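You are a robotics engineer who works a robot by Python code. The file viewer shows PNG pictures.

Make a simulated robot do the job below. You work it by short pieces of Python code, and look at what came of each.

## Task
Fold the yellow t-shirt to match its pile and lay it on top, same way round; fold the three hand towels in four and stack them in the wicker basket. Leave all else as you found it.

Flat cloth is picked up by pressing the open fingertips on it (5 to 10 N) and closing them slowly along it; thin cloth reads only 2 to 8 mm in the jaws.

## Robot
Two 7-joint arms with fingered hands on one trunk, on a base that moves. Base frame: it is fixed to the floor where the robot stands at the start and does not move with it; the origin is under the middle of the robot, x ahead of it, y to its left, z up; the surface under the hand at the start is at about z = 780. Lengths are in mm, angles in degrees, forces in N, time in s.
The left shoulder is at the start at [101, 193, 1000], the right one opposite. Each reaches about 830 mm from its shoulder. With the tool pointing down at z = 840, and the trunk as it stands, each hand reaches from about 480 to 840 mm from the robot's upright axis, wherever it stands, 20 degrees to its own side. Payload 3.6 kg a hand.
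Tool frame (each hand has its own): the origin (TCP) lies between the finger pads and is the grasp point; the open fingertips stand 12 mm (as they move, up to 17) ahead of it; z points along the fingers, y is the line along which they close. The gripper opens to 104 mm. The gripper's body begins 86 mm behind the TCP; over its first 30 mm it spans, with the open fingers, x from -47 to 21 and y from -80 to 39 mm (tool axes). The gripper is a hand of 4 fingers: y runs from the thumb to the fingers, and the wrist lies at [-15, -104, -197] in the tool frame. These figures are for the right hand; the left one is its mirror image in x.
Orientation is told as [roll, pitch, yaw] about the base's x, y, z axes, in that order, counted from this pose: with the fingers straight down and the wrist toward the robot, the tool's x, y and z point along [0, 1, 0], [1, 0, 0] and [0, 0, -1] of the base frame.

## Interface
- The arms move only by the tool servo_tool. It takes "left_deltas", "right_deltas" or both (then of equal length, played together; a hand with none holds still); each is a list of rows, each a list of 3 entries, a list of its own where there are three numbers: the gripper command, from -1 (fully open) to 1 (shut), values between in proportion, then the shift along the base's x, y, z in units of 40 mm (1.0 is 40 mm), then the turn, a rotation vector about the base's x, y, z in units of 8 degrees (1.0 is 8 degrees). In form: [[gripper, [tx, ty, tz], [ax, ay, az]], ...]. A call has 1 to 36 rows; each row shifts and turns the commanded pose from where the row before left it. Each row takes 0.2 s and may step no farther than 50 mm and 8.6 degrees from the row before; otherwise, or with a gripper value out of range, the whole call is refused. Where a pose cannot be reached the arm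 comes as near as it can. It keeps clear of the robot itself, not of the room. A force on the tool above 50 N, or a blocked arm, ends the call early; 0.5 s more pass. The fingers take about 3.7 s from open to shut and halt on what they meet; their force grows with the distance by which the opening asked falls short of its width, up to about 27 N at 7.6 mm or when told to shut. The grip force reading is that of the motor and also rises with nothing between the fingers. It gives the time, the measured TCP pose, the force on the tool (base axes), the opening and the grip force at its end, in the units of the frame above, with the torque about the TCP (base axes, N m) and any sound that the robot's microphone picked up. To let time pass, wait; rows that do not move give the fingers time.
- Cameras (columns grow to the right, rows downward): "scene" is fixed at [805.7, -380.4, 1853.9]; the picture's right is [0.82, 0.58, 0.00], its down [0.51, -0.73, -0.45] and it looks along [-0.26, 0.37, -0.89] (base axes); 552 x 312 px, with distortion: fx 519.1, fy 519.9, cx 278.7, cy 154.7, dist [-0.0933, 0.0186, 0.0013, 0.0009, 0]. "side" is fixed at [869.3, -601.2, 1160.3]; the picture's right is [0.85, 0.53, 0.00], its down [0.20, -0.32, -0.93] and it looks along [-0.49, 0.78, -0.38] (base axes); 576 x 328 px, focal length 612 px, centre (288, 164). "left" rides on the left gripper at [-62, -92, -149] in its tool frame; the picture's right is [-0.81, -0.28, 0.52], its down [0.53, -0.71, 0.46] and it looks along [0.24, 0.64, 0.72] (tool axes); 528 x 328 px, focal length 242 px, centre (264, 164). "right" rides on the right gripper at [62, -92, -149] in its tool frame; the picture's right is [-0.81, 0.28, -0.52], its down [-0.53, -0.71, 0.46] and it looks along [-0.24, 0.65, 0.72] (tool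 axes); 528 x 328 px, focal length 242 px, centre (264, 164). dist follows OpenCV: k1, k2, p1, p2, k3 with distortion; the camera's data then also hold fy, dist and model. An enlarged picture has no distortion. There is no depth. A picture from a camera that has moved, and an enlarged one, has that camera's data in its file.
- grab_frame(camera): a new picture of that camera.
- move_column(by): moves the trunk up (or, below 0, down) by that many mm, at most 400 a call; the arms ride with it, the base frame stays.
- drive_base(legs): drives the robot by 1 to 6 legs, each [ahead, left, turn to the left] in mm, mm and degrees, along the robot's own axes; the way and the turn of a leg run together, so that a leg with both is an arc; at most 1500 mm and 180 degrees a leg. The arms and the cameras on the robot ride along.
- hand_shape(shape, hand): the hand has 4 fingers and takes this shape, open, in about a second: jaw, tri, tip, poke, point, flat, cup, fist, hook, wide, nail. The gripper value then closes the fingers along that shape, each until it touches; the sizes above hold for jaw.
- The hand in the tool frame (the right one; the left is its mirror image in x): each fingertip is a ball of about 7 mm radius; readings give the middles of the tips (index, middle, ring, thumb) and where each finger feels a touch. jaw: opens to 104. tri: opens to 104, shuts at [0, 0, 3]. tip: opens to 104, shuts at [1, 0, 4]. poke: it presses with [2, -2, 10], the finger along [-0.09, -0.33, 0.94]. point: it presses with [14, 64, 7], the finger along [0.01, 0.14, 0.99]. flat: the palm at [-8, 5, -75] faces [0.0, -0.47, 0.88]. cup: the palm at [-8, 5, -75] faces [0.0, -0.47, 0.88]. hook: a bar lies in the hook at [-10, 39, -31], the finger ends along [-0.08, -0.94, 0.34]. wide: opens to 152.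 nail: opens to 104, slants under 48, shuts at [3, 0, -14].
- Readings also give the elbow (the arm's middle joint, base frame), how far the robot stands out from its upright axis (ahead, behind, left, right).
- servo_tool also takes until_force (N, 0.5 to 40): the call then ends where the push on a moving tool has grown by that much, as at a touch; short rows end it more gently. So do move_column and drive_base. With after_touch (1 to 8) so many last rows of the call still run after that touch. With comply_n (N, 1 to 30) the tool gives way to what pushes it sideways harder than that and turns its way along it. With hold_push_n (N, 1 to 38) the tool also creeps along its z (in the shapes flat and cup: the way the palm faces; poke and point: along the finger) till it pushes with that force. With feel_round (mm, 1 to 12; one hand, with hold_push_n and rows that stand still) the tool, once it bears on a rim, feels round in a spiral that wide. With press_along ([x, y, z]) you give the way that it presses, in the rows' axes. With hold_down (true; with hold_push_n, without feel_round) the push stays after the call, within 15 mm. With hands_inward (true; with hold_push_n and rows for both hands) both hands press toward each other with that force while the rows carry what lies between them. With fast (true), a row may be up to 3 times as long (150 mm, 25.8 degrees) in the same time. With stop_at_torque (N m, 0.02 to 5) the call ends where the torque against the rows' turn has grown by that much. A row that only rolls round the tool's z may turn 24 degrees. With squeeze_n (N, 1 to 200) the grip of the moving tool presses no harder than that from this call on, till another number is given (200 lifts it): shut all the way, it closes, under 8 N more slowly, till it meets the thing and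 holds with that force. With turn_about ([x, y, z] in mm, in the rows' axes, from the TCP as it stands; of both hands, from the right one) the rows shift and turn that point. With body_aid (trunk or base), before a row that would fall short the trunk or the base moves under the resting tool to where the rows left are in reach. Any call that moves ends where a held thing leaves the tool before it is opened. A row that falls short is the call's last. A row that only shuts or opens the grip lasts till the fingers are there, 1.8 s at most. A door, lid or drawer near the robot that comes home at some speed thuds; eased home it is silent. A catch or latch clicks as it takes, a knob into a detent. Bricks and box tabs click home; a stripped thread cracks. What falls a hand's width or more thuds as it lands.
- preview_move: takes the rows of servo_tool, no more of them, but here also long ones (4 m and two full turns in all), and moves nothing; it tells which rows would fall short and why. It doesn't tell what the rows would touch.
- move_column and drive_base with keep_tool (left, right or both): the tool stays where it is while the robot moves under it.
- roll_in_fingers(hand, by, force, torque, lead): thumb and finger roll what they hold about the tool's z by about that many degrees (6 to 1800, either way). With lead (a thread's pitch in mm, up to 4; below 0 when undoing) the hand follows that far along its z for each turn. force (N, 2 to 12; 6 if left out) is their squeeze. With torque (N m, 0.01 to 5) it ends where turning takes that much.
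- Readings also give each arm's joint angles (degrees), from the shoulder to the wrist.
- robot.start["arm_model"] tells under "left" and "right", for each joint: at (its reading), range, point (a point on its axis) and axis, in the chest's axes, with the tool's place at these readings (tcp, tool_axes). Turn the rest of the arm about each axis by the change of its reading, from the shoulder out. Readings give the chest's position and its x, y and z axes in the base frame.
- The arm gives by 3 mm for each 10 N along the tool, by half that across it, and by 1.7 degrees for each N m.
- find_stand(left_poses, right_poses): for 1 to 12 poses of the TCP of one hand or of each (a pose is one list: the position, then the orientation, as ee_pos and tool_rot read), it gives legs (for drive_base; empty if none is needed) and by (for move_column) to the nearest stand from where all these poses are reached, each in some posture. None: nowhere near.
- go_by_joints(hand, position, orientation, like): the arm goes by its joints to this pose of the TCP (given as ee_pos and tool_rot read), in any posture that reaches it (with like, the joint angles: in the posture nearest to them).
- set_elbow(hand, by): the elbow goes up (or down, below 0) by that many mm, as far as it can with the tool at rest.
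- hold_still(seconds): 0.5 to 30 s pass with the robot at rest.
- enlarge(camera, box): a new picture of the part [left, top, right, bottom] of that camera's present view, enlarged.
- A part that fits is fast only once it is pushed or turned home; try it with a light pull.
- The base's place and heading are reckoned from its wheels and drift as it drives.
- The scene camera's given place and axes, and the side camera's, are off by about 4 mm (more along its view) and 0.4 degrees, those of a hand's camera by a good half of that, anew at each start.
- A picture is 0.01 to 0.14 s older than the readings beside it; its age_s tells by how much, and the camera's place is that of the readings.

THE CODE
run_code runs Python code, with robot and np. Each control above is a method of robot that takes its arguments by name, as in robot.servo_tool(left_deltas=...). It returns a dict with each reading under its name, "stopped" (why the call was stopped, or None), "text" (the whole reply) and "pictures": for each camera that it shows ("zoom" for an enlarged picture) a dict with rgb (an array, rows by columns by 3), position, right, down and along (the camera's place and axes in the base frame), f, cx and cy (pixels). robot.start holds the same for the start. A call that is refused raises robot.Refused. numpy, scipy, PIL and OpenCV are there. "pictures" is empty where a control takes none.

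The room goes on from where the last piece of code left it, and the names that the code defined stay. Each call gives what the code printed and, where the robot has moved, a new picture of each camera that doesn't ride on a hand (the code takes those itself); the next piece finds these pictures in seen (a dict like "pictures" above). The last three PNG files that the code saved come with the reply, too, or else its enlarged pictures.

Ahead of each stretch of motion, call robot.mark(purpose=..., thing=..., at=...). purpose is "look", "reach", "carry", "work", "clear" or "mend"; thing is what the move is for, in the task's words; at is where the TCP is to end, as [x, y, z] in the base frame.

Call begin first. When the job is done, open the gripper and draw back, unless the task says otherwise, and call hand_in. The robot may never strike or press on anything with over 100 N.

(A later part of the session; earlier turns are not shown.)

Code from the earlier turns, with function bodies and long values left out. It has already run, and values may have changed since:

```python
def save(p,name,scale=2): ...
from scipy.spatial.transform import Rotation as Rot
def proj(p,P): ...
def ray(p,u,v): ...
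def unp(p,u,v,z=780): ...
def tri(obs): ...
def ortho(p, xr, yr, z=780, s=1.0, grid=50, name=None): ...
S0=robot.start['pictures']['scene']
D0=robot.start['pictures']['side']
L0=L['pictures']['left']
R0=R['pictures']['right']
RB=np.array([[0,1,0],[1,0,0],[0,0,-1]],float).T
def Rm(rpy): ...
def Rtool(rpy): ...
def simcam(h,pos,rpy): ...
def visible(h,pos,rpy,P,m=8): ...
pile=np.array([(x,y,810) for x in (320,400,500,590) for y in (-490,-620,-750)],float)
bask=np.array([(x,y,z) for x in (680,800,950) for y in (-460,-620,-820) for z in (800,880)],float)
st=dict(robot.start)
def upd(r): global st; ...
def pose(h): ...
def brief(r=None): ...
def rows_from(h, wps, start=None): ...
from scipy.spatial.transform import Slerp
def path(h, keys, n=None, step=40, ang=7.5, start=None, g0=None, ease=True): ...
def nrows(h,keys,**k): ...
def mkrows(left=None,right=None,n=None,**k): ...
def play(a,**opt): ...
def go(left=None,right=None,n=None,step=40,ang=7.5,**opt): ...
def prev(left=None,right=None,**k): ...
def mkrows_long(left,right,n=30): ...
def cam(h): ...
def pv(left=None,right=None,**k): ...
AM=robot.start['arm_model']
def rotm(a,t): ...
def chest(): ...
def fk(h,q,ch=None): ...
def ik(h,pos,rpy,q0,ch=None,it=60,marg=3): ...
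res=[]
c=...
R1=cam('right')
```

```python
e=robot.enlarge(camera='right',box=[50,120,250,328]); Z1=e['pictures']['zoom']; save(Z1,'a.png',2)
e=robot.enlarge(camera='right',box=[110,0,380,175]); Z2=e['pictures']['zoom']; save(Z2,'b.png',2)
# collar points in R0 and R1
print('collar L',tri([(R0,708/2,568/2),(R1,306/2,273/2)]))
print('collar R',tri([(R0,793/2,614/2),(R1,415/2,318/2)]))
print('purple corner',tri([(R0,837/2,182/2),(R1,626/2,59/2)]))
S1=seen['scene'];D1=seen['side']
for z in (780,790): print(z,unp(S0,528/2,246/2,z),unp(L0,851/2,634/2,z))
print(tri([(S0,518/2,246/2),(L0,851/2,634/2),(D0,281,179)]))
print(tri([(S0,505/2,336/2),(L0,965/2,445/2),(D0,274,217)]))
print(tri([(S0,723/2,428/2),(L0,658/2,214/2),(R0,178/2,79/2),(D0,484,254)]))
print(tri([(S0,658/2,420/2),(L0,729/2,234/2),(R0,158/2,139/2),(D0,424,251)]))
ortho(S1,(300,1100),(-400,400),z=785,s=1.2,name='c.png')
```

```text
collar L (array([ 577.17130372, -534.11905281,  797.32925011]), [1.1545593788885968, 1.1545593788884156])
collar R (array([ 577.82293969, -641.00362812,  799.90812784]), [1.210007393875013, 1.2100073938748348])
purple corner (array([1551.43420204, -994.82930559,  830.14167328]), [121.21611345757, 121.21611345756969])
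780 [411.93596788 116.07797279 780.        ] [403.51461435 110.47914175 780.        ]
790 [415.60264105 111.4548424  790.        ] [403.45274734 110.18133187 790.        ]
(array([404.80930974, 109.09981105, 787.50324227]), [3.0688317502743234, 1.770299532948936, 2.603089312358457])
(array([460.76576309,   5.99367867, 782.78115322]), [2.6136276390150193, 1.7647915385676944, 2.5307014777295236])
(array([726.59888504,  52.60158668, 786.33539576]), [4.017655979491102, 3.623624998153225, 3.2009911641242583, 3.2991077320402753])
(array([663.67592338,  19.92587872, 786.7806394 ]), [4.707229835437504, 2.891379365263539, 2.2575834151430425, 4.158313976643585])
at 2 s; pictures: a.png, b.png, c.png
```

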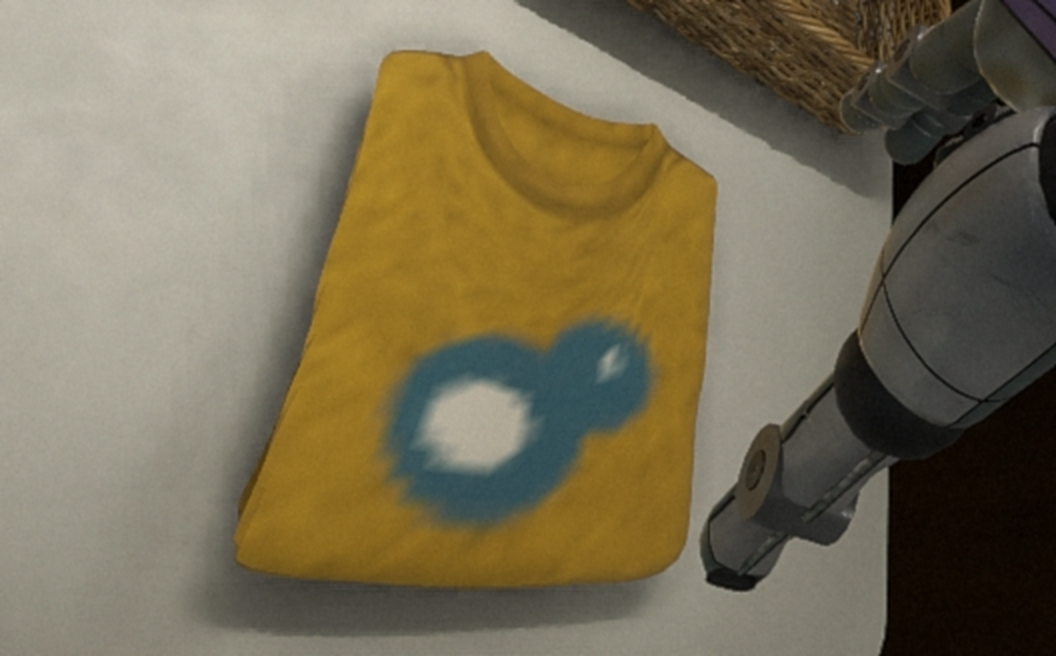

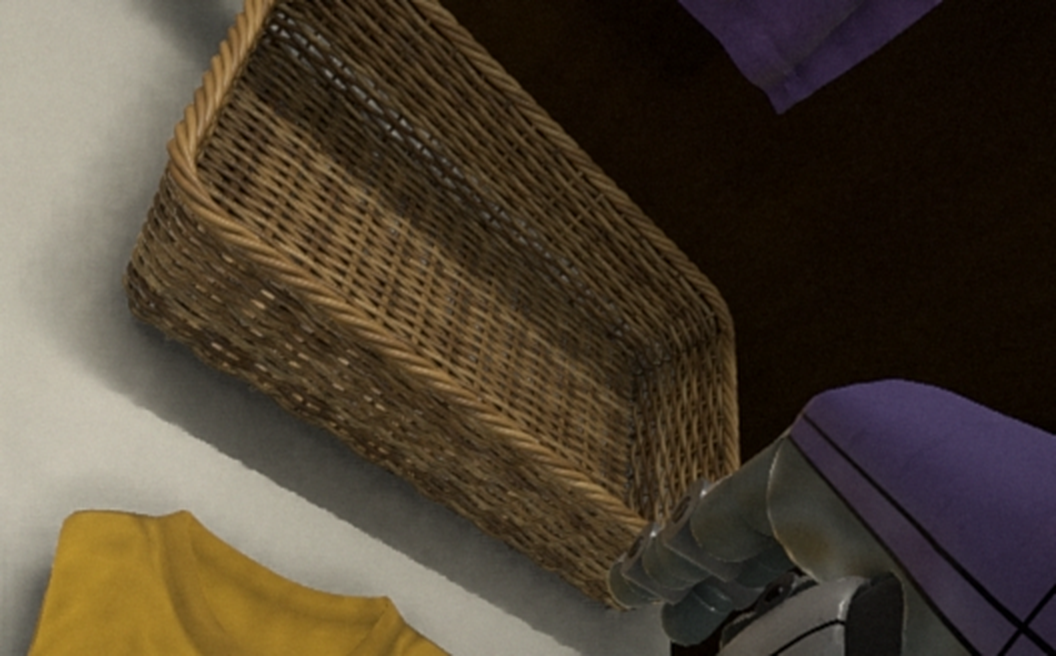

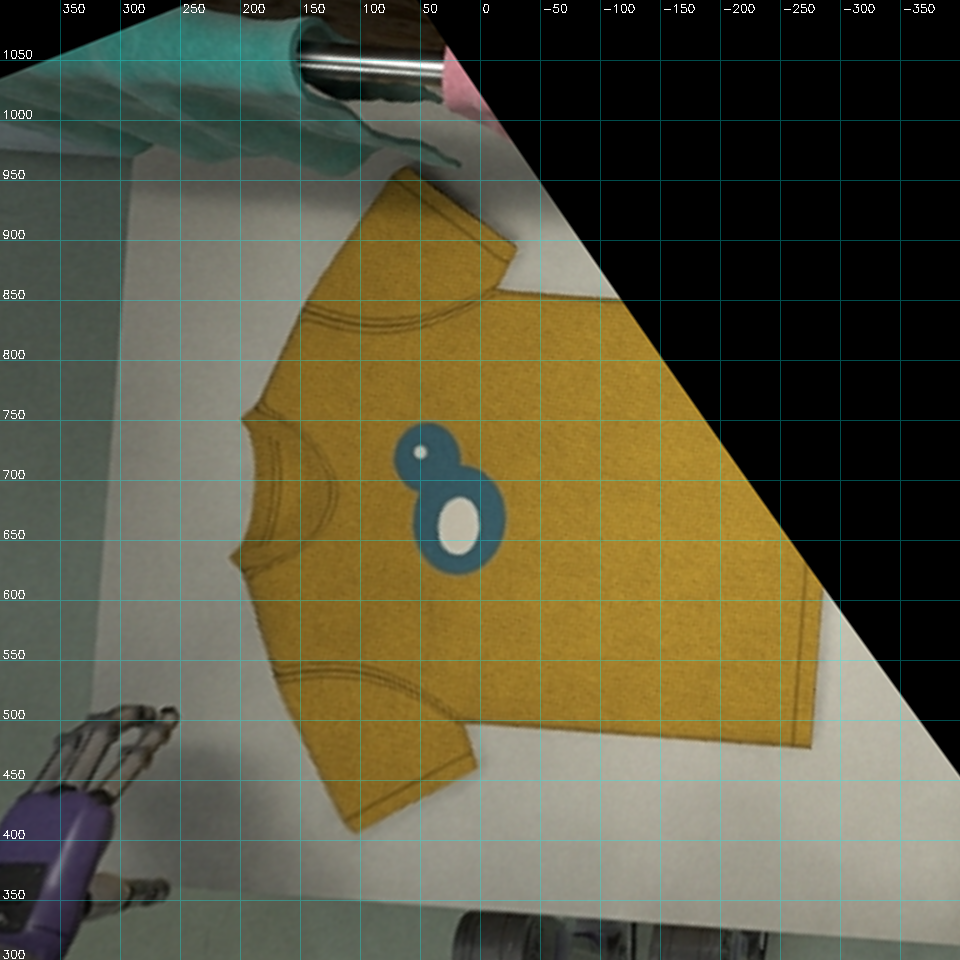

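```python
def gam(p,name,g=0.45,scale=2):
    a=(255*(np.asarray(p['rgb'])/255.)**g).astype(np.uint8); save({'rgb':a},name,scale)
e=robot.enlarge(camera='scene',box=[0,180,200,312]); gam(e['pictures']['zoom'],'a.png',0.6)
gam(R1,'b.png',0.4)
e=robot.enlarge(camera='scene',box=[0,0,280,230]); gam(e['pictures']['zoom'],'c.png',0.7)
for z in (0,200,400): print(z,unp(S1,23,257,z),unp(S1,58,295,z),unp(S1,0,275,z))
print('feet',unp(S1,205,135,30),unp(S1,150,195,30))
```

```text
0 [-2.73419795e+02 -5.08352655e+02 -2.27373675e-13] [ -62.77099575 -528.48801321    0.        ] [-294.07973819 -608.04560972    0.        ]
200 [-157.00361358 -494.54903512  200.        ] [  30.92024927 -512.51217706  200.        ] [-175.43474782 -583.48704564  200.        ]
400 [ -40.587432   -480.74541518  400.        ] [ 124.6114943  -496.53634091  400.        ] [ -56.78975746 -558.92848156  400.        ]
feet [-24.79593854 280.49843885  30.        ] [-32.85406293 -45.08433751  30.        ]
at 2 s; pictures: a.png, b.png, c.png
```

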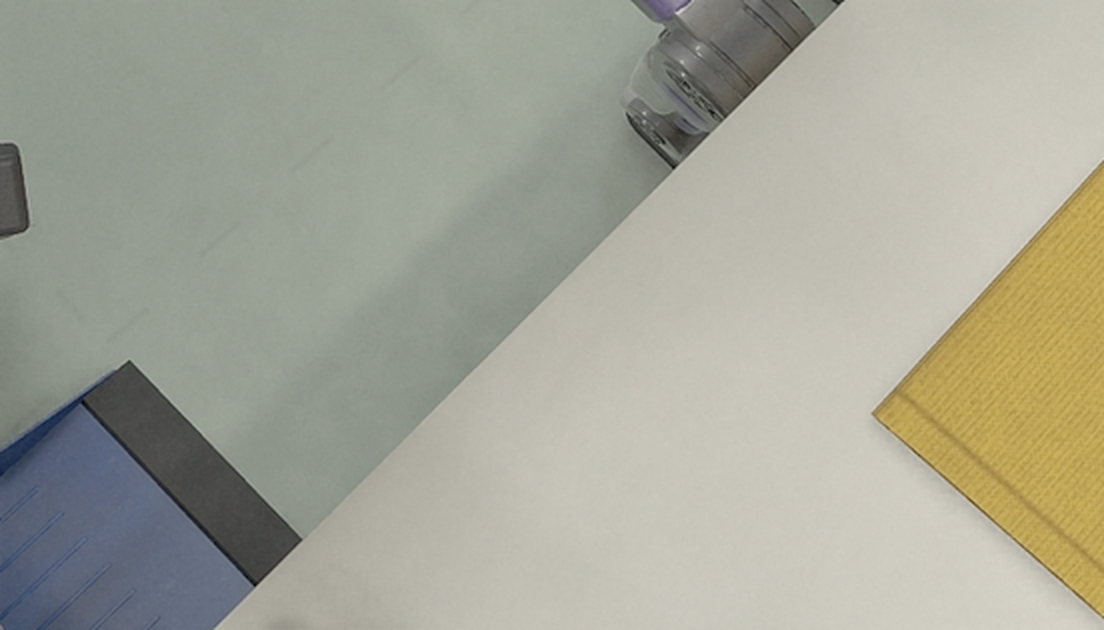

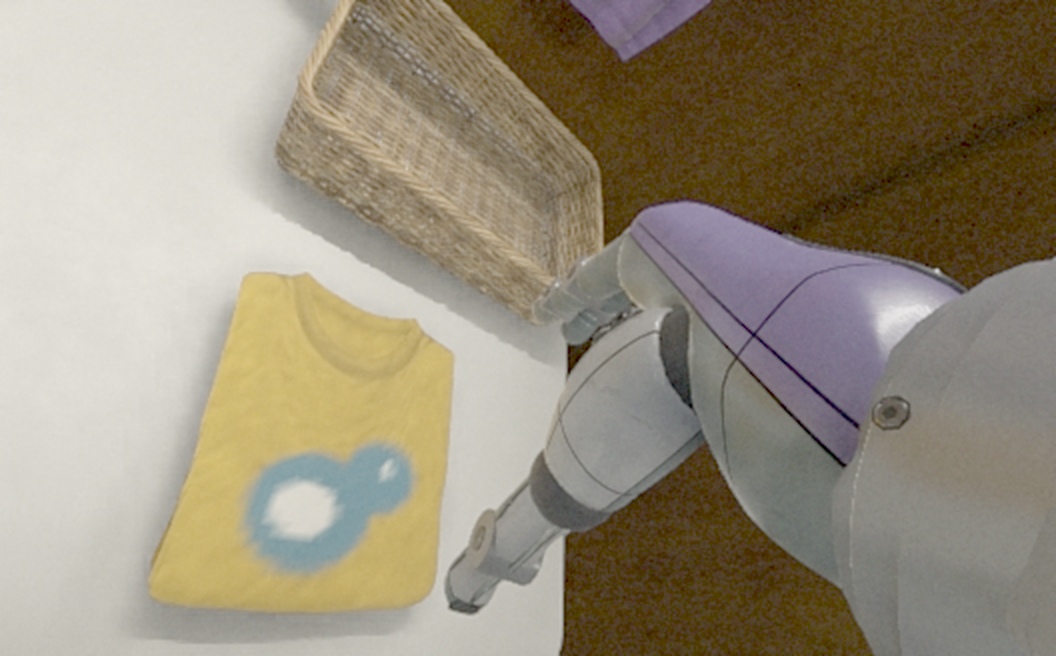

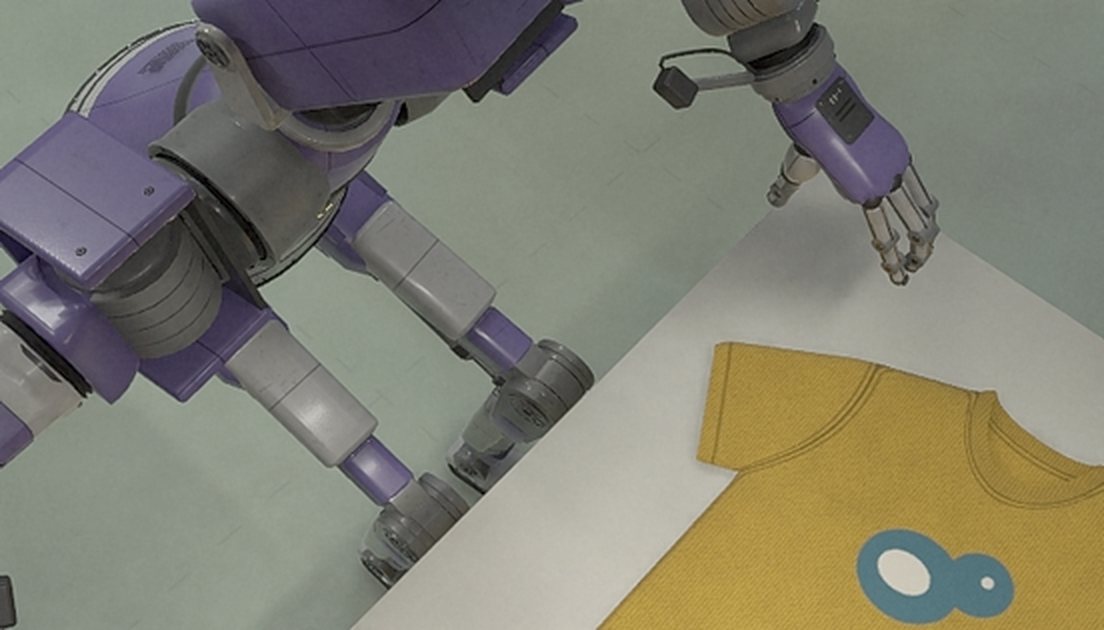

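```python
np.set_printoptions(precision=1,suppress=True,linewidth=170)
def hitplane(p,u,v,P0,n):
    d=ray(p,u,v);n=np.array(n,float);return p['position']+d*((np.array(P0)-p['position'])@n)/(d@n)
print('table front',unp(S1,46,311,783),unp(S1,200,151,783),unp(R1,280,327,783),unp(R1,283,200,783))
print('table back',unp(L0,208,93,783),unp(L0,333,0,783),unp(R0,200,3,783),unp(R0,318,105,783))
nw=(np.cos(np.radians(-4)),np.sin(np.radians(-4)),0)
for x0 in (1045,1070):
  print('corner',hitplane(R1,395,114,(x0,0,0),nw),hitplane(R1,525,49,(x0,0,0),nw))
for x0 in (930,960,990):
  print(x0,'purple R1',hitplane(R1,313,29.5,(x0,0,0),nw),'purple R0',hitplane(R0,418.5,91,(x0,0,0),nw),'pink R0',hitplane(R0,391,65,(x0,0,0),nw),'teal L0',hitplane(L0,167,13,(x0,0,0),nw))
  print('   teal S',hitplane(S1,451,288,(x0,0,0),nw),hitplane(S1,508,192,(x0,0,0),nw),'rail',hitplane(S1,513,262,(x0,0,0),nw),hitplane(S1,492,303,(x0,0,0),nw))
for z in(781,785):
  print('shirt',z)
  for nm,p,u,v in (('hem near',R0,395,561),('hem far',R0,557,245),('pit far',R0,340,71),('sl far low',R0,368,69),('sl far top',L0,562,112),('sl far low',L0,652,82),('pit far',L0,653,107),('collar far',L0,521,286),('collar near',L0,545,382),('pit near',L0,892,401),('sl near low',L0,965,445),('sl near top',L0,851,634),('seam near',L0,630,467)):
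    print('  ',nm,unp(p,u/2,v/2,z))
```

```text
table front [ 307.1 -504.5  783. ] [335.4 -32.3 783. ] [ 292.4 -865.6  783. ] [ 567.5 -890.   783. ]
table back [1060.6  297.1  783. ] [1031.  -109.8  783. ] [1042.5    6.   783. ] [1003.8 -389.5  783. ]
corner [  955.6 -1278.2  1028.4] [  957.8 -1247.4  1388.4]
corner [  978.4 -1309.8  1023.5] [  980.6 -1277.9  1396.7]
930 purple R1 [ 878.2 -740.5 1011.9] purple R0 [ 896.9 -473.5  998.4] pink R0 [ 902.3 -396.4  997.9] teal L0 [ 944.4  206.4 1016.1]
   teal S [ 924.7  -75.5 1035.6] [942.  171.8 970.2] rail [ 920.9 -130.3 1343.7] [ 916.9 -186.8 1360.1]
960 purple R1 [ 907.  -757.3 1003.8] purple R0 [ 925.7 -490.3  991.2] pink R0 [ 931.4 -408.6  990.6] teal L0 [ 974.8  212.4 1010.2]
   teal S [961.3  18.2 784.3] [983.9 341.3 698.8] rail [ 956.3  -53.5 1187.1] [ 951.1 -127.3 1208.5]
990 purple R1 [ 935.9 -774.2  995.8] purple R0 [ 954.5 -507.1  984. ] pink R0 [ 960.6 -420.8  983.4] teal L0 [1005.3  218.3 1004.3]
   teal S [997.8 111.8 533. ] [1025.7  510.8  427.5] rail [ 991.6   23.3 1030.4] [ 985.3  -67.9 1056.8]
shirt 781
   hem near [ 480.  -275.7  781. ]
   hem far [ 840.7 -300.6  781. ]
   pit far [865.2 -14.3 781. ]
   sl far low [897.1 -29.1 781. ]
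   sl far top [977.1  68.5 781. ]
   sl far low [910.5 -28.1 781. ]
   pit far [871.7  -9.6 781. ]
   collar far [758.4 205.2 781. ]
   collar near [639.6 218.1 781. ]
   pit near [496.   18.1 781. ]
   sl near low [459.4   6.3 781. ]
   sl near top [403.5 110.4 781. ]
   seam near [536.  180.1 781. ]
shirt 785
   hem near [ 479.1 -274.7  785. ]
   hem far [ 835.6 -299.3  785. ]
   pit far [859.8 -16.3 785. ]
   sl far low [891.4 -31.  785. ]
   sl far top [970.3  68.8 785. ]
   sl far low [904.6 -26.6 785. ]
   pit far [866.2  -8.4 785. ]
   collar far [754.2 203.9 785. ]
   collar near [636.8 216.7 785. ]
   pit near [494.9  19.  785. ]
   sl near low [458.8   7.4 785. ]
   sl near top [403.5 110.3 785. ]
   seam near [534.4 179.2 785. ]
at 2 s; pictures: none, as the robot has not moved
```

```python
Q0={'left':robot.start['left_joint angles'],'right':robot.start['right_joint angles']}
def track(h,poses,q0=None,ch=None,start=None,sub=3):
    q=np.array(Q0[h] if q0 is None else q0,float);out=[]
    p,R,_,_=fk(h,q,ch);R=R@RB.T
    for (p2,r2) in poses:
        R2=r2 if np.ndim(r2)==2 else Rm(r2)
        sl=Slerp([0,1],Rot.from_matrix([R,R2]))
        for s in np.linspace(0,1,sub+1)[1:]:
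            q,ep,er=ik(h,p+(np.array(p2)-p)*s,sl(s).as_matrix(),q,ch,it=25)
        out.append((q.copy(),ep,er));p=np.array(p2,float);R=R2
    return out
def okk(h,p,r,ch=None):
    q,ep,er=track(h,[(p,r)],ch=ch)[0];return ep<2 and er<1
for z,pits in((795,(15,0,-15,-30,-45)),(1180,(-30,-45,-60,-75,-90))):
  for pit in pits:
    for yaw in(0,25,50):
      s=''
      for h,sg in(('left',1),('right',-1)):
        xs=[x for x in range(350,1001,25) if okk(h,(x,sg*210,z),(0,pit,-sg*yaw))]
        s+=f' {h} {(min(xs),max(xs),len(xs)) if xs else None}'
      print(z,pit,yaw,s)
```

```text
795 15 0  left (425, 750, 14) right (425, 750, 14)
795 15 25  left (400, 725, 14) right (400, 625, 10)
795 15 50  left (375, 700, 14) right (375, 375, 1)
795 0 0  left (475, 800, 14) right (475, 800, 14)
795 0 25  left (450, 775, 14) right (450, 675, 10)
795 0 50  left (400, 750, 15) right None
795 -15 0  left (525, 850, 14) right (525, 850, 14)
795 -15 25  left (475, 825, 15) right (475, 725, 11)
795 -15 50  left (400, 750, 15) right (400, 425, 2)
795 -30 0  left (550, 875, 14) right (750, 875, 6)
795 -30 25  left (500, 850, 15) right (500, 750, 11)
795 -30 50  left (400, 775, 16) right (400, 775, 12)
795 -45 0  left (525, 900, 16) right (900, 900, 1)
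795 -45 25  left (475, 850, 16) right (525, 850, 14)
795 -45 50  left (350, 775, 18) right (350, 775, 18)
1180 -30 0  left (375, 800, 18) right (375, 800, 18)
1180 -30 25  left (350, 775, 18) right (350, 650, 13)
1180 -30 50  left (350, 700, 15) right (350, 450, 5)
1180 -45 0  left (375, 850, 20) right (375, 850, 20)
1180 -45 25  left (350, 825, 20) right (350, 700, 15)
1180 -45 50  left (350, 725, 16) right (375, 425, 3)
1180 -60 0  left (500, 875, 16) right (500, 875, 16)
1180 -60 25  left (425, 850, 18) right (425, 750, 14)
1180 -60 50  left (350, 750, 17) right None
1180 -75 0  left (550, 900, 15) right None
1180 -75 25  left (475, 850, 16) right (475, 850, 16)
1180 -75 50  left (350, 775, 15) right (500, 775, 8)
1180 -90 0  left (550, 875, 14) right None
1180 -90 25  left (500, 850, 15) right (525, 850, 14)
1180 -90 50  left (400, 775, 16) right (400, 775, 16)
at 2 s; pictures: none, as the robot has not moved
```

```python
def yawrange(h,p,ch=None,pit=0):
    base=track(h,[((600,210 if h=='left' else -210,p[2]),(0,0,0))],ch=ch)[0][0]
    out=[]
    for y0 in (0,-45,45,-90,90):
        q,ep,er=track(h,[(p,(0,pit,y0))],q0=base,ch=ch)[0]
        if ep<2 and er<1:break
    else: return None
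    for sg in(-1,1):
        qq=q.copy();y=y0
        while abs(y)<170:
            qq,ep,er=ik(h,p,(0,pit,y+sg*10),qq,ch,it=25)
            if ep>2 or er>1:break
            y+=sg*10
        out.append(y)
    return tuple(out)
for h in('left','right'):
    print(h,'cols y=',list(range(400,-401,-100)))
    for x in(800,700,600,500,400):
        print(x,' '.join(f'{str(yawrange(h,(x,y,800))):>13}' for y in range(400,-401,-100)))
```

```text
left cols y= [400, 300, 200, 100, 0, -100, -200, -300, -400]
800          None          None     (-10, 30)     (-10, 10)          None          None          None          None          None
700     (-40, 90)    (-60, 100)     (-70, 90)     (-80, 80)     (-80, 60)     (-60, 20)          None          None          None
600    (-90, 150)   (-130, 160)   (-150, 150)   (-150, 140)   (-140, 110)    (-120, 60)     (-90, 10)          None          None
500   (-170, 150)   (-170, 130)   (-170, 110)   (-170, 110)   (-170, 110)    (-170, 90)    (-140, 20)    (-95, -35)          None
400   (-170, 120)   (-175, -25)   (-170, -50)      (45, 55)     (-10, 70)    (-170, 70)    (-170, 10)   (-115, -45)          None
right cols y= [400, 300, 200, 100, 0, -100, -200, -300, -400]
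800          None          None          None          None          None      (-10, 0)      (-30, 0)          None          None
700          None          None          None     (-20, 40)     (-60, 30)     (-80, 30)     (-90, 20)    (-100, 10)      (-90, 0)
600          None          None     (-10, 50)     (-60, 50)    (-110, 50)    (-140, 40)    (-160, 30)    (-160, 20)     (-150, 0)
500          None      (35, 65)     (-20, 70)     (-90, 70)    (-170, 60)    (-170, 50)    (-170, 40)    (-170, 20)    (-170, 10)
400          None      (45, 85)     (-10, 80)    (-170, 80)    (-170, 10)   (-175, -45)   (-170, -70)      (25, 75)    (-170, 10)
at 2 s; pictures: none, as the robot has not moved
```

```python
def gw(w): return 1-2*w/104.
def pvk(left=None,right=None,sub=3):
    a={}
    for h,ks in(('left',left),('right',right)):
        if not ks:continue
        p,r=pose(h);R=Rm(r);w=[]
        for k in ks:
            R2=Rm(k[1]);sl=Slerp([0,1],Rot.from_matrix([R,R2]))
            for s in np.linspace(0,1,sub+1)[1:]: w.append((p+(np.array(k[0])-p)*s,sl(s).as_matrix(),k[2]))
            p=np.array(k[0],float);R=R2
        a[h+'_deltas']=rows_from(h,w)
    t=robot.preview_move(**a)['text']
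    print('\n'.join(l for l in t.split('\n') if 'fingertips' not in l))
g=gw(50)
KL=[((587,165,850),(0,0,-4),g),((587,165,797),(0,0,-4),g),((540,185,950),(0,-15,-2),1),((470,200,1080),(0,-30,0),1),((390,211,1190),(0,-38,0),1),((590,211,985),(0,-20,0),1),((795,211,800),(0,0,0),1)]
KR=[((561,-258,850),(0,0,-4),g),((561,-258,797),(0,0,-4),g),((527,-238,950),(0,-15,-2),1),((470,-223,1080),(0,-30,0),1),((390,-212,1190),(0,-38,0),1),((590,-212,985),(0,-20,0),1),((795,-212,800),(0,0,0),1)]
pvk(KL,KR)
```

```text
every row is in reach
at 2 s; pictures: scene, side
```

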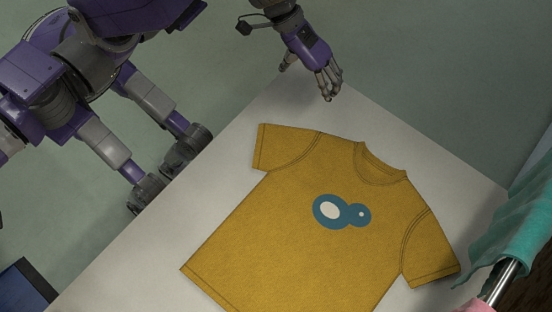

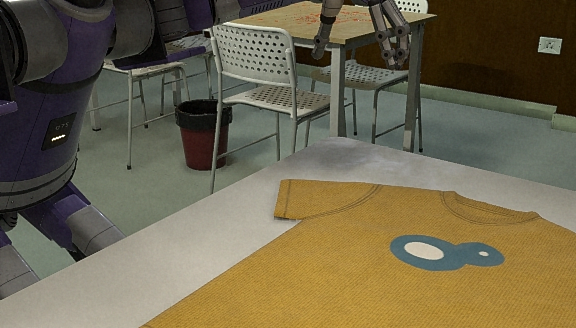

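```python
robot.mark(purpose='reach',thing='yellow t-shirt',at=[587,165,812])
go(left=[((580,165,860),(0,0,-4),g),((587,165,812),(0,0,-4),g)],right=[((540,-300,890),(0,0,-5),g),((561,-258,812),(0,0,-4),g)])
print(st['left_fingertips'],st['right_fingertips'])
Lp=cam('left');Rp=cam('right');save(Lp,'a.png');save(Rp,'b.png')
```

```text
t 5.3 stopped None
  left [586.8, 165.3, 811.9] [0.0, 0.0, -3.8] F [0.0, 0.0, 0.1] w 49.2 gf 0.0 el [315.0, 421.0, 983.0] q [122.5, 52.1, -81.2, 112.4, 57.4, -75.1, 58.9]
  right [560.6, -256.8, 812.2] [-0.2, -0.2, -4.1] F [0.1, 0.0, -0.2] w 49.3 gf 0.0 el [252.0, -465.0, 964.0] q [110.6, 65.4, -67.2, 117.7, -123.6, 77.8, -124.5]
[[-5.8, 30.9, 3.9], [10.8, 31.6, 3.7], [27.5, 33.0, -0.3], [0.3, -32.9, 3.0]] [[5.9, 31.8, 3.3], [-10.8, 32.3, 3.9], [-27.2, 33.4, -0.6], [-0.1, -32.5, 3.3]]
at 5 s; pictures: scene, side, a.png, b.png
```

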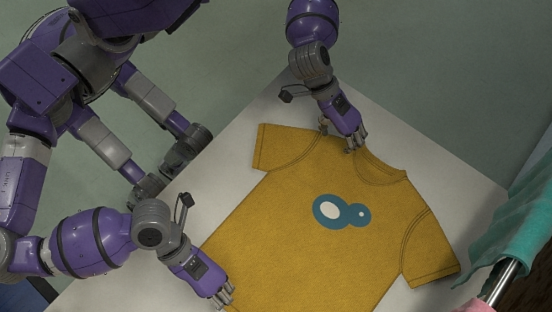

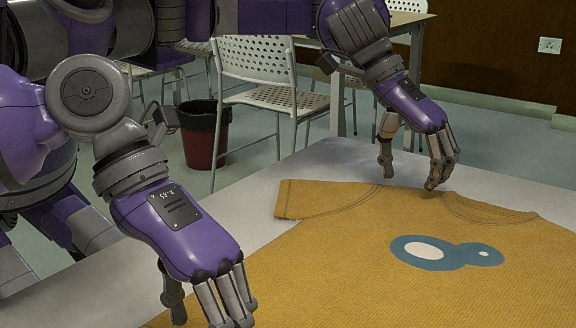

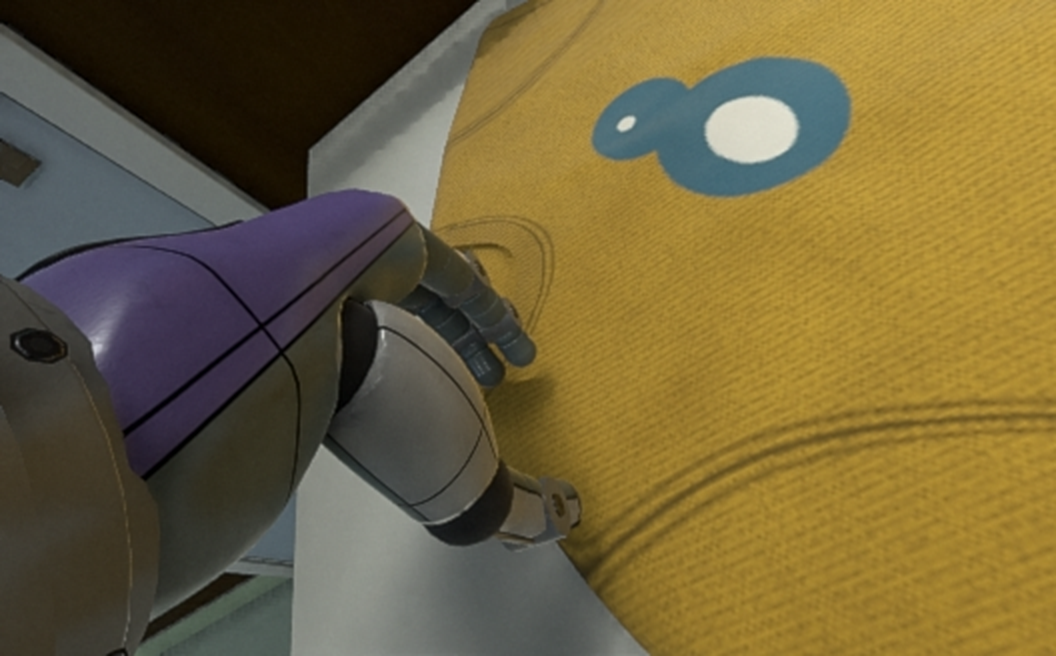

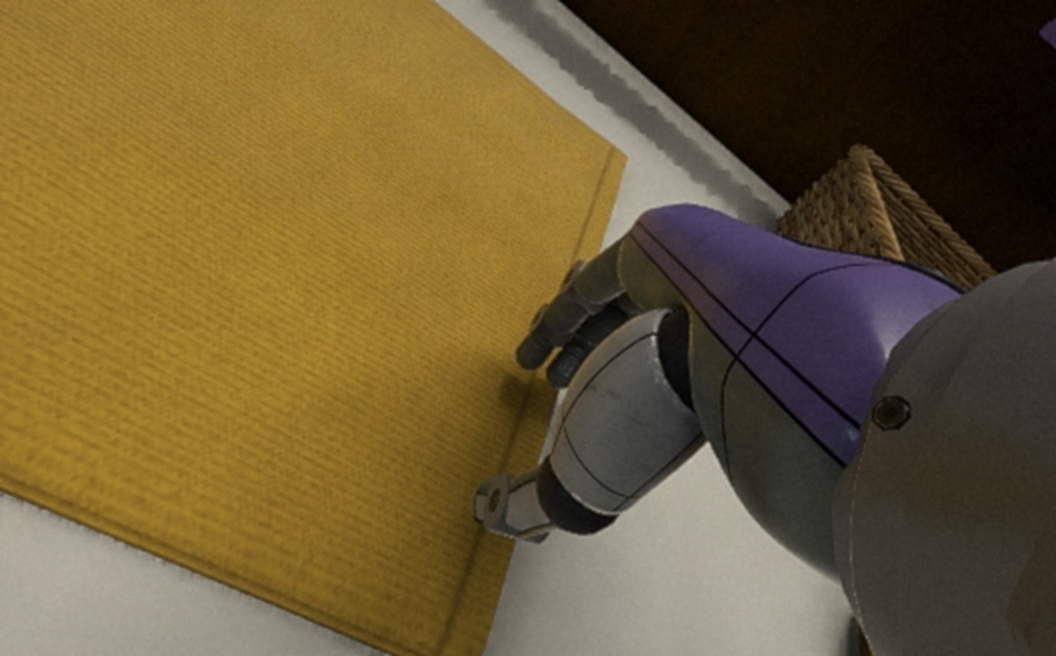

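```python
def still(gs,dz=0): return [[float(x),[0,0,dz/40],[0,0,0]] for x in gs]
robot.mark(purpose='reach',thing='yellow t-shirt',at=[587,165,792])
rows=still([g]*2,-6)+still([g]*5)
r=play({'left_deltas':rows,'right_deltas':rows},hold_push_n=7);brief();print(r['text'])
```

```text
t 7.1 stopped None
  left [587.0, 164.8, 793.1] [0.0, -0.5, -3.8] F [-0.4, -0.4, 6.7] w 49.6 gf 0.1 el [314.0, 421.0, 973.0] q [120.0, 52.2, -81.9, 112.6, 54.4, -73.2, 60.0]
  right [561.4, -257.2, 792.9] [-0.1, -0.4, -4.2] F [-0.7, -0.1, 7.3] w 49.9 gf 0.1 el [250.0, -465.0, 957.0] q [108.1, 65.5, -68.1, 117.5, -126.2, 75.3, -123.6]
clock: 7.1
left_ee_pos: [587.0, 164.8, 793.1]
left_tool_rot: [0.0, -0.5, -3.8]
left_force: [-0.4, -0.4, 6.7]
left_mean force: [-0.25, 0.1, 5.49]
left_wrist_torque: [0.02, -0.06, 0.02]
left_grip_width: 49.6
left_grip_force: 0.1
left_shape: jaw
left_fingertips: [[-5.8, 30.9, 3.9], [11.0, 30.6, 4.1], [27.5, 33.0, -0.3], [0.3, -32.9, 3.0]]
left_joint angles: [120.0, 52.2, -81.9, 112.6, 54.4, -73.2, 60.0]
left_elbow: [314.0, 421.0, 973.0]
right_ee_pos: [561.4, -257.2, 792.9]
right_tool_rot: [-0.1, -0.4, -4.2]
right_force: [-0.7, -0.1, 7.3]
right_mean force: [-0.46, -0.08, 5.7]
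right_wrist_torque: [0.0, 0.07, -0.02]
right_grip_width: 49.9
right_grip_force: 0.1
right_shape: jaw
right_fingertips: [[5.9, 31.8, 3.3], [-10.8, 32.3, 3.9], [-27.2, 33.4, -0.6], [-0.1, -32.5, 3.3]]
right_joint angles: [108.1, 65.5, -68.1, 117.5, -126.2, 75.3, -123.6]
right_elbow: [250.0, -465.0, 957.0]
left joints allow a turn about the tool's z of: [190.0, -140.0]
right joints allow a turn about the tool's z of: [310.0, -30.0]
trunk travel left (down, up): [-228.0, 308.0]
robot x, y, heading: [-1.5, 3.1, -0.0]
stands out: [650.0, 300.0, 490.0, 540.0]
chest position: [84.7, -0.0, 1011.4]
chest axes: [[0.7888, 0.0, -0.6147], [0.0, 1.0, 0.0], [0.6147, 0.0, 0.7888]]
at 7 s; pictures: scene, side
```

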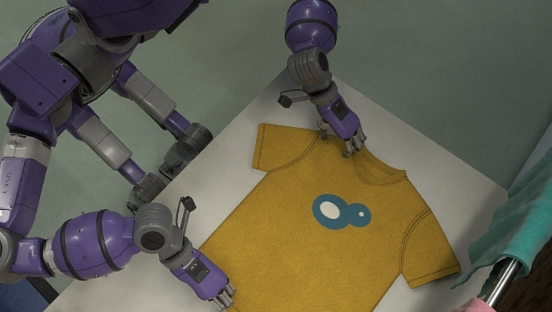

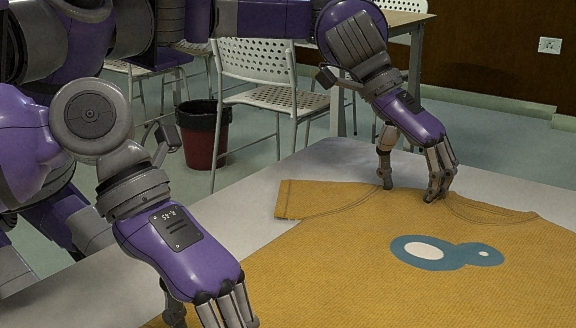

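```python
rows=still(list(np.linspace(g,1,11)[1:])+[1,1])
r=play({'left_deltas':rows,'right_deltas':rows},hold_push_n=7);brief();print(r['text'])
Lp=cam('left');Rp=cam('right');save(Lp,'a.png');save(Rp,'b.png')
```

```text
t 12.4 stopped None
  left [587.0, 164.2, 792.3] [-0.1, -0.4, -3.9] F [-0.5, -1.5, 6.9] w 8.1 gf 27.2 el [314.0, 421.0, 973.0] q [119.8, 52.1, -81.7, 112.6, 54.4, -73.1, 59.9]
  right [561.7, -256.8, 791.4] [0.0, -0.6, -4.1] F [0.1, 0.4, 6.4] w 5.1 gf 26.5 el [250.0, -465.0, 956.0] q [107.8, 65.5, -68.1, 117.6, -126.6, 75.0, -123.4]
clock: 12.4
left_ee_pos: [587.0, 164.2, 792.3]
left_tool_rot: [-0.1, -0.4, -3.9]
left_force: [-0.5, -1.5, 6.9]
left_mean force: [0.37, -0.23, 6.74]
left_wrist_torque: [-0.01, -0.07, -0.01]
left_grip_width: 8.1
left_grip_force: 27.2
left_shape: jaw
left_fingertips: [[-5.3, 10.9, 2.4], [11.5, 10.4, 3.5], [28.0, 7.6, 1.8], [0.6, -5.4, 1.2]]
left_joint angles: [119.8, 52.1, -81.7, 112.6, 54.4, -73.1, 59.9]
left_elbow: [314.0, 421.0, 973.0]
right_ee_pos: [561.7, -256.8, 791.4]
right_tool_rot: [0.0, -0.6, -4.1]
right_force: [0.1, 0.4, 6.4]
right_mean force: [0.44, 0.36, 6.74]
right_wrist_torque: [-0.01, -0.04, -0.04]
right_grip_width: 5.1
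right_grip_force: 26.5
right_shape: jaw
right_fingertips: [[12.4, 5.1, 1.8], [-11.1, 9.7, 3.5], [-27.2, 7.1, -0.4], [-0.1, -3.1, 0.6]]
right_joint angles: [107.8, 65.5, -68.1, 117.6, -126.6, 75.0, -123.4]
right_elbow: [250.0, -465.0, 956.0]
left joints allow a turn about the tool's z of: [190.0, -140.0]
right joints allow a turn about the tool's z of: [310.0, -30.0]
trunk travel left (down, up): [-228.0, 308.0]
robot x, y, heading: [-1.5, 3.1, -0.0]
stands out: [640.0, 300.0, 490.0, 540.0]
chest position: [84.8, -0.0, 1011.4]
chest axes: [[0.7887, 0.0, -0.6147], [0.0, 1.0, 0.0], [0.6147, 0.0, 0.7887]]
at 13 s; pictures: scene, side, a.png, b.png
```

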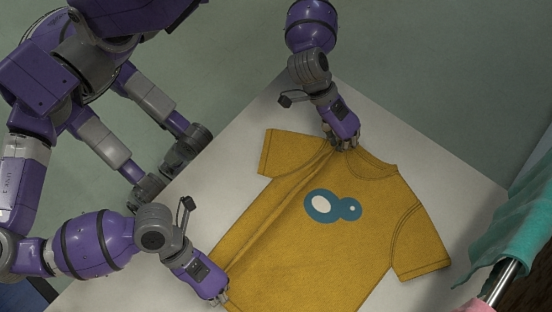

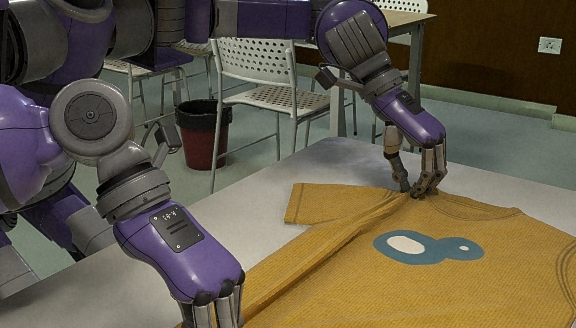

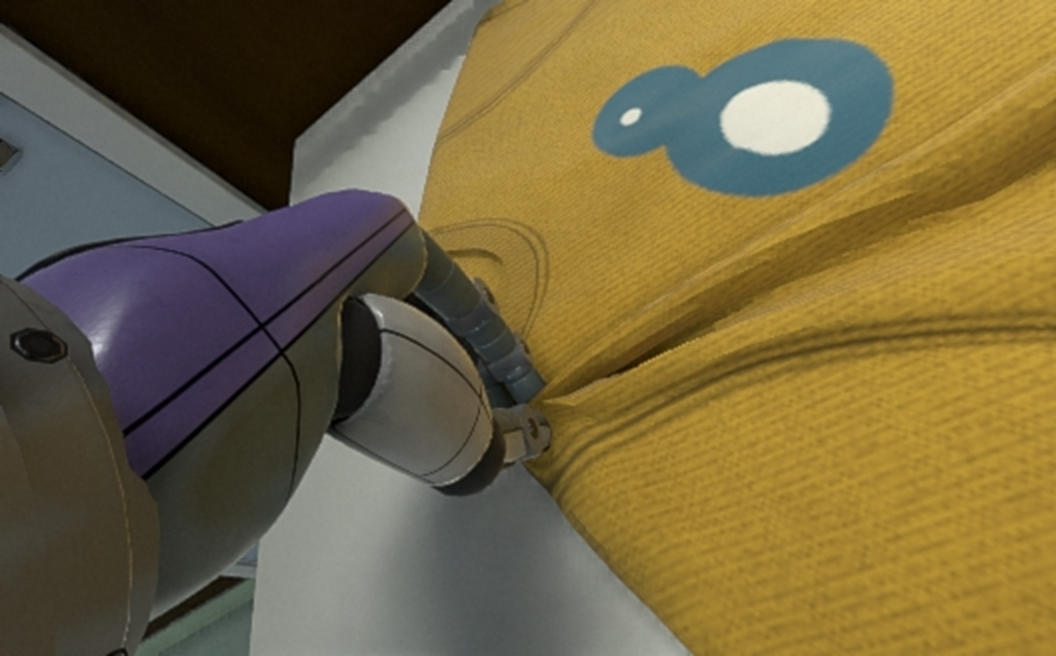

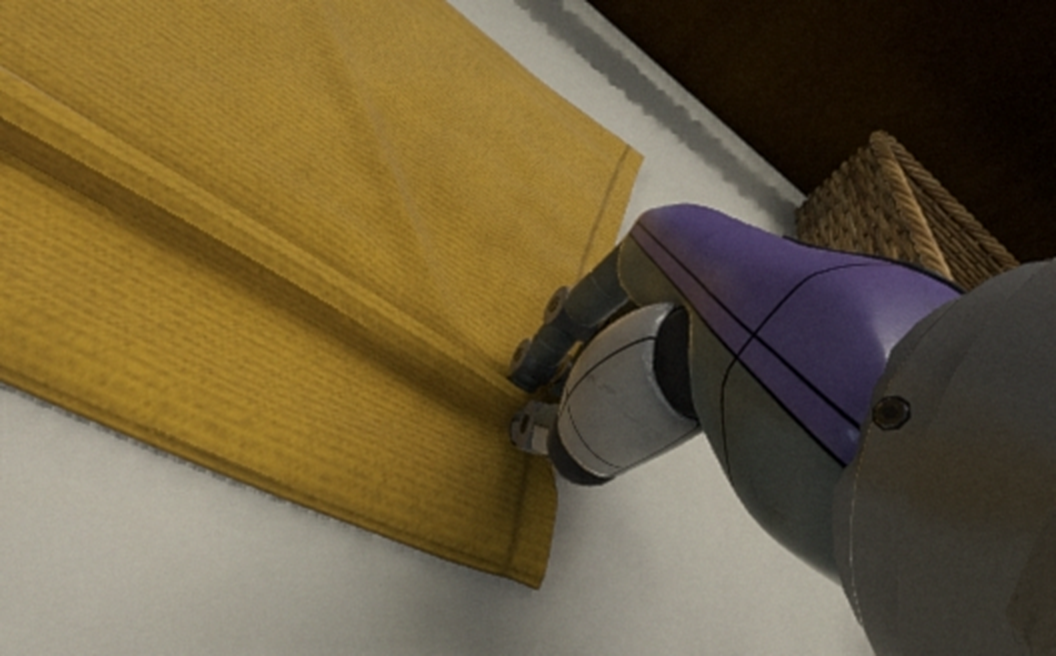

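```python
robot.mark(purpose='work',thing='yellow t-shirt',at=[395,208,1180])
go(left=[((585,166,830),(0,0,-4),1),((545,185,950),(0,-15,-2),1),((480,200,1075),(0,-30,0),1),((400,210,1180),(0,-38,0),1)],
   right=[((560,-255,830),(0,0,-4),1),((532,-236,950),(0,-15,-2),1),((480,-221,1075),(0,-30,0),1),((400,-211,1180),(0,-38,0),1)],step=24)
L2=cam('left');R2=cam('right');save(L2,'a.png');save(R2,'b.png')
```

```text
t 17.6 stopped None
  left [399.0, 210.8, 1176.0] [0.4, -37.6, -0.5] F [-0.7, -2.0, -2.2] w 4.6 gf 26.9 el [224.0, 462.0, 1103.0] q [160.8, 63.3, -46.9, 134.4, 80.5, -105.1, 62.7]
  right [398.3, -210.9, 1176.1] [-0.2, -37.6, 0.2] F [0.1, 1.8, -0.8] w 2.8 gf 26.7 el [243.0, -455.0, 1098.0] q [155.2, 60.4, -39.8, 134.4, -101.1, 109.5, -117.9]
at 18 s; pictures: scene, side, a.png, b.png
```

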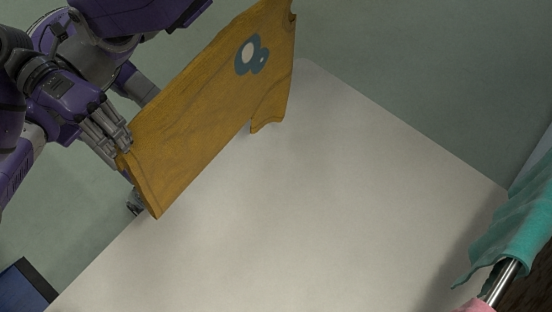

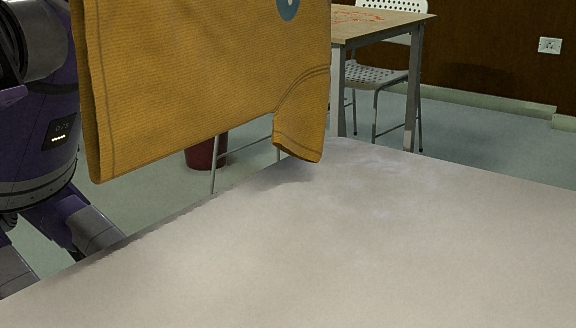

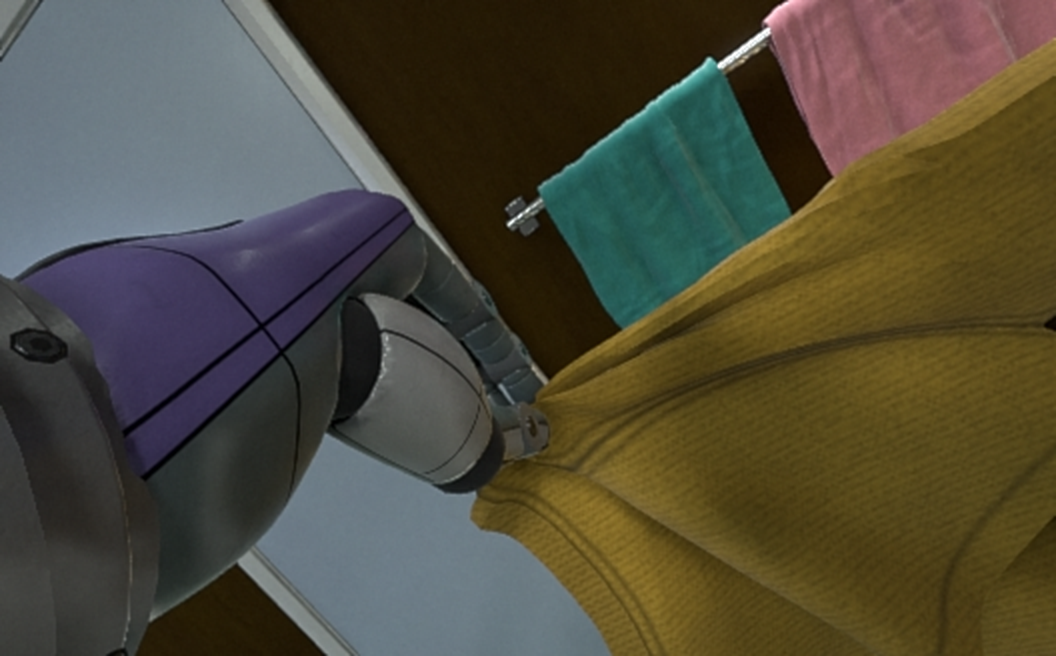

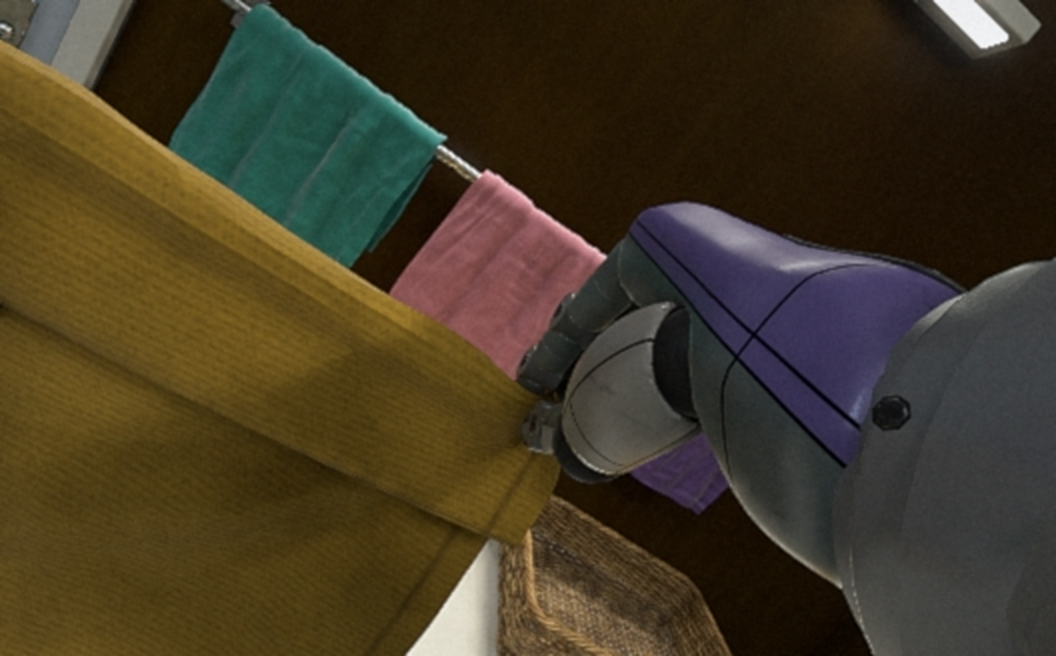

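```python
S2=seen['scene'];D2=seen['side']
print('sleeve low corner',tri([(S2,251,133),(D2,274,147)]))
print('sleeve top corner',tri([(S2,283,120),(D2,319,163)]))
print('hem corner',tri([(S2,157,219),(D2,96,184)]))
print('teal top L',tri([(L2,540/2,188/2),(R2,257/2,6/2)]))
print('teal top R',tri([(L2,712/2,58/2),(R2,445/2,137/2)]))
print('pink top L',tri([(L2,767/2,20/2),(R2,487/2,171/2)]))
e=robot.enlarge(camera='side',box=[200,60,400,200]); save(e['pictures']['zoom'],'a.png',2)
e=robot.enlarge(camera='right',box=[70,0,330,200]); ZR2=e['pictures']['zoom']; gam(ZR2,'b.png',0.7)
e=robot.enlarge(camera='left',box=[240,0,528,180]); ZL2=e['pictures']['zoom']; gam(ZL2,'c.png',0.7)
```

```text
sleeve low corner (array([439.,  39., 870.]), [2.634656072037538, 2.6346560720374352])
sleeve top corner (array([459.1, 130.2, 819.7]), [1.4890554575928356, 1.4890554575927981])
hem corner (array([ 417.6, -237.9,  914.9]), [0.7934781661770878, 0.7934781661772463])
teal top L (array([ 962. ,  194.2, 1255.6]), [5.6282095052914265, 5.628209505291502])
teal top R (array([ 949.4,  -79.5, 1260. ]), [2.087721262513111, 2.0877212625128925])
pink top L (array([ 941.2, -150.8, 1256.6]), [2.0683443419486967, 2.068344341948266])
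at 20 s; pictures: a.png, b.png, c.png
```

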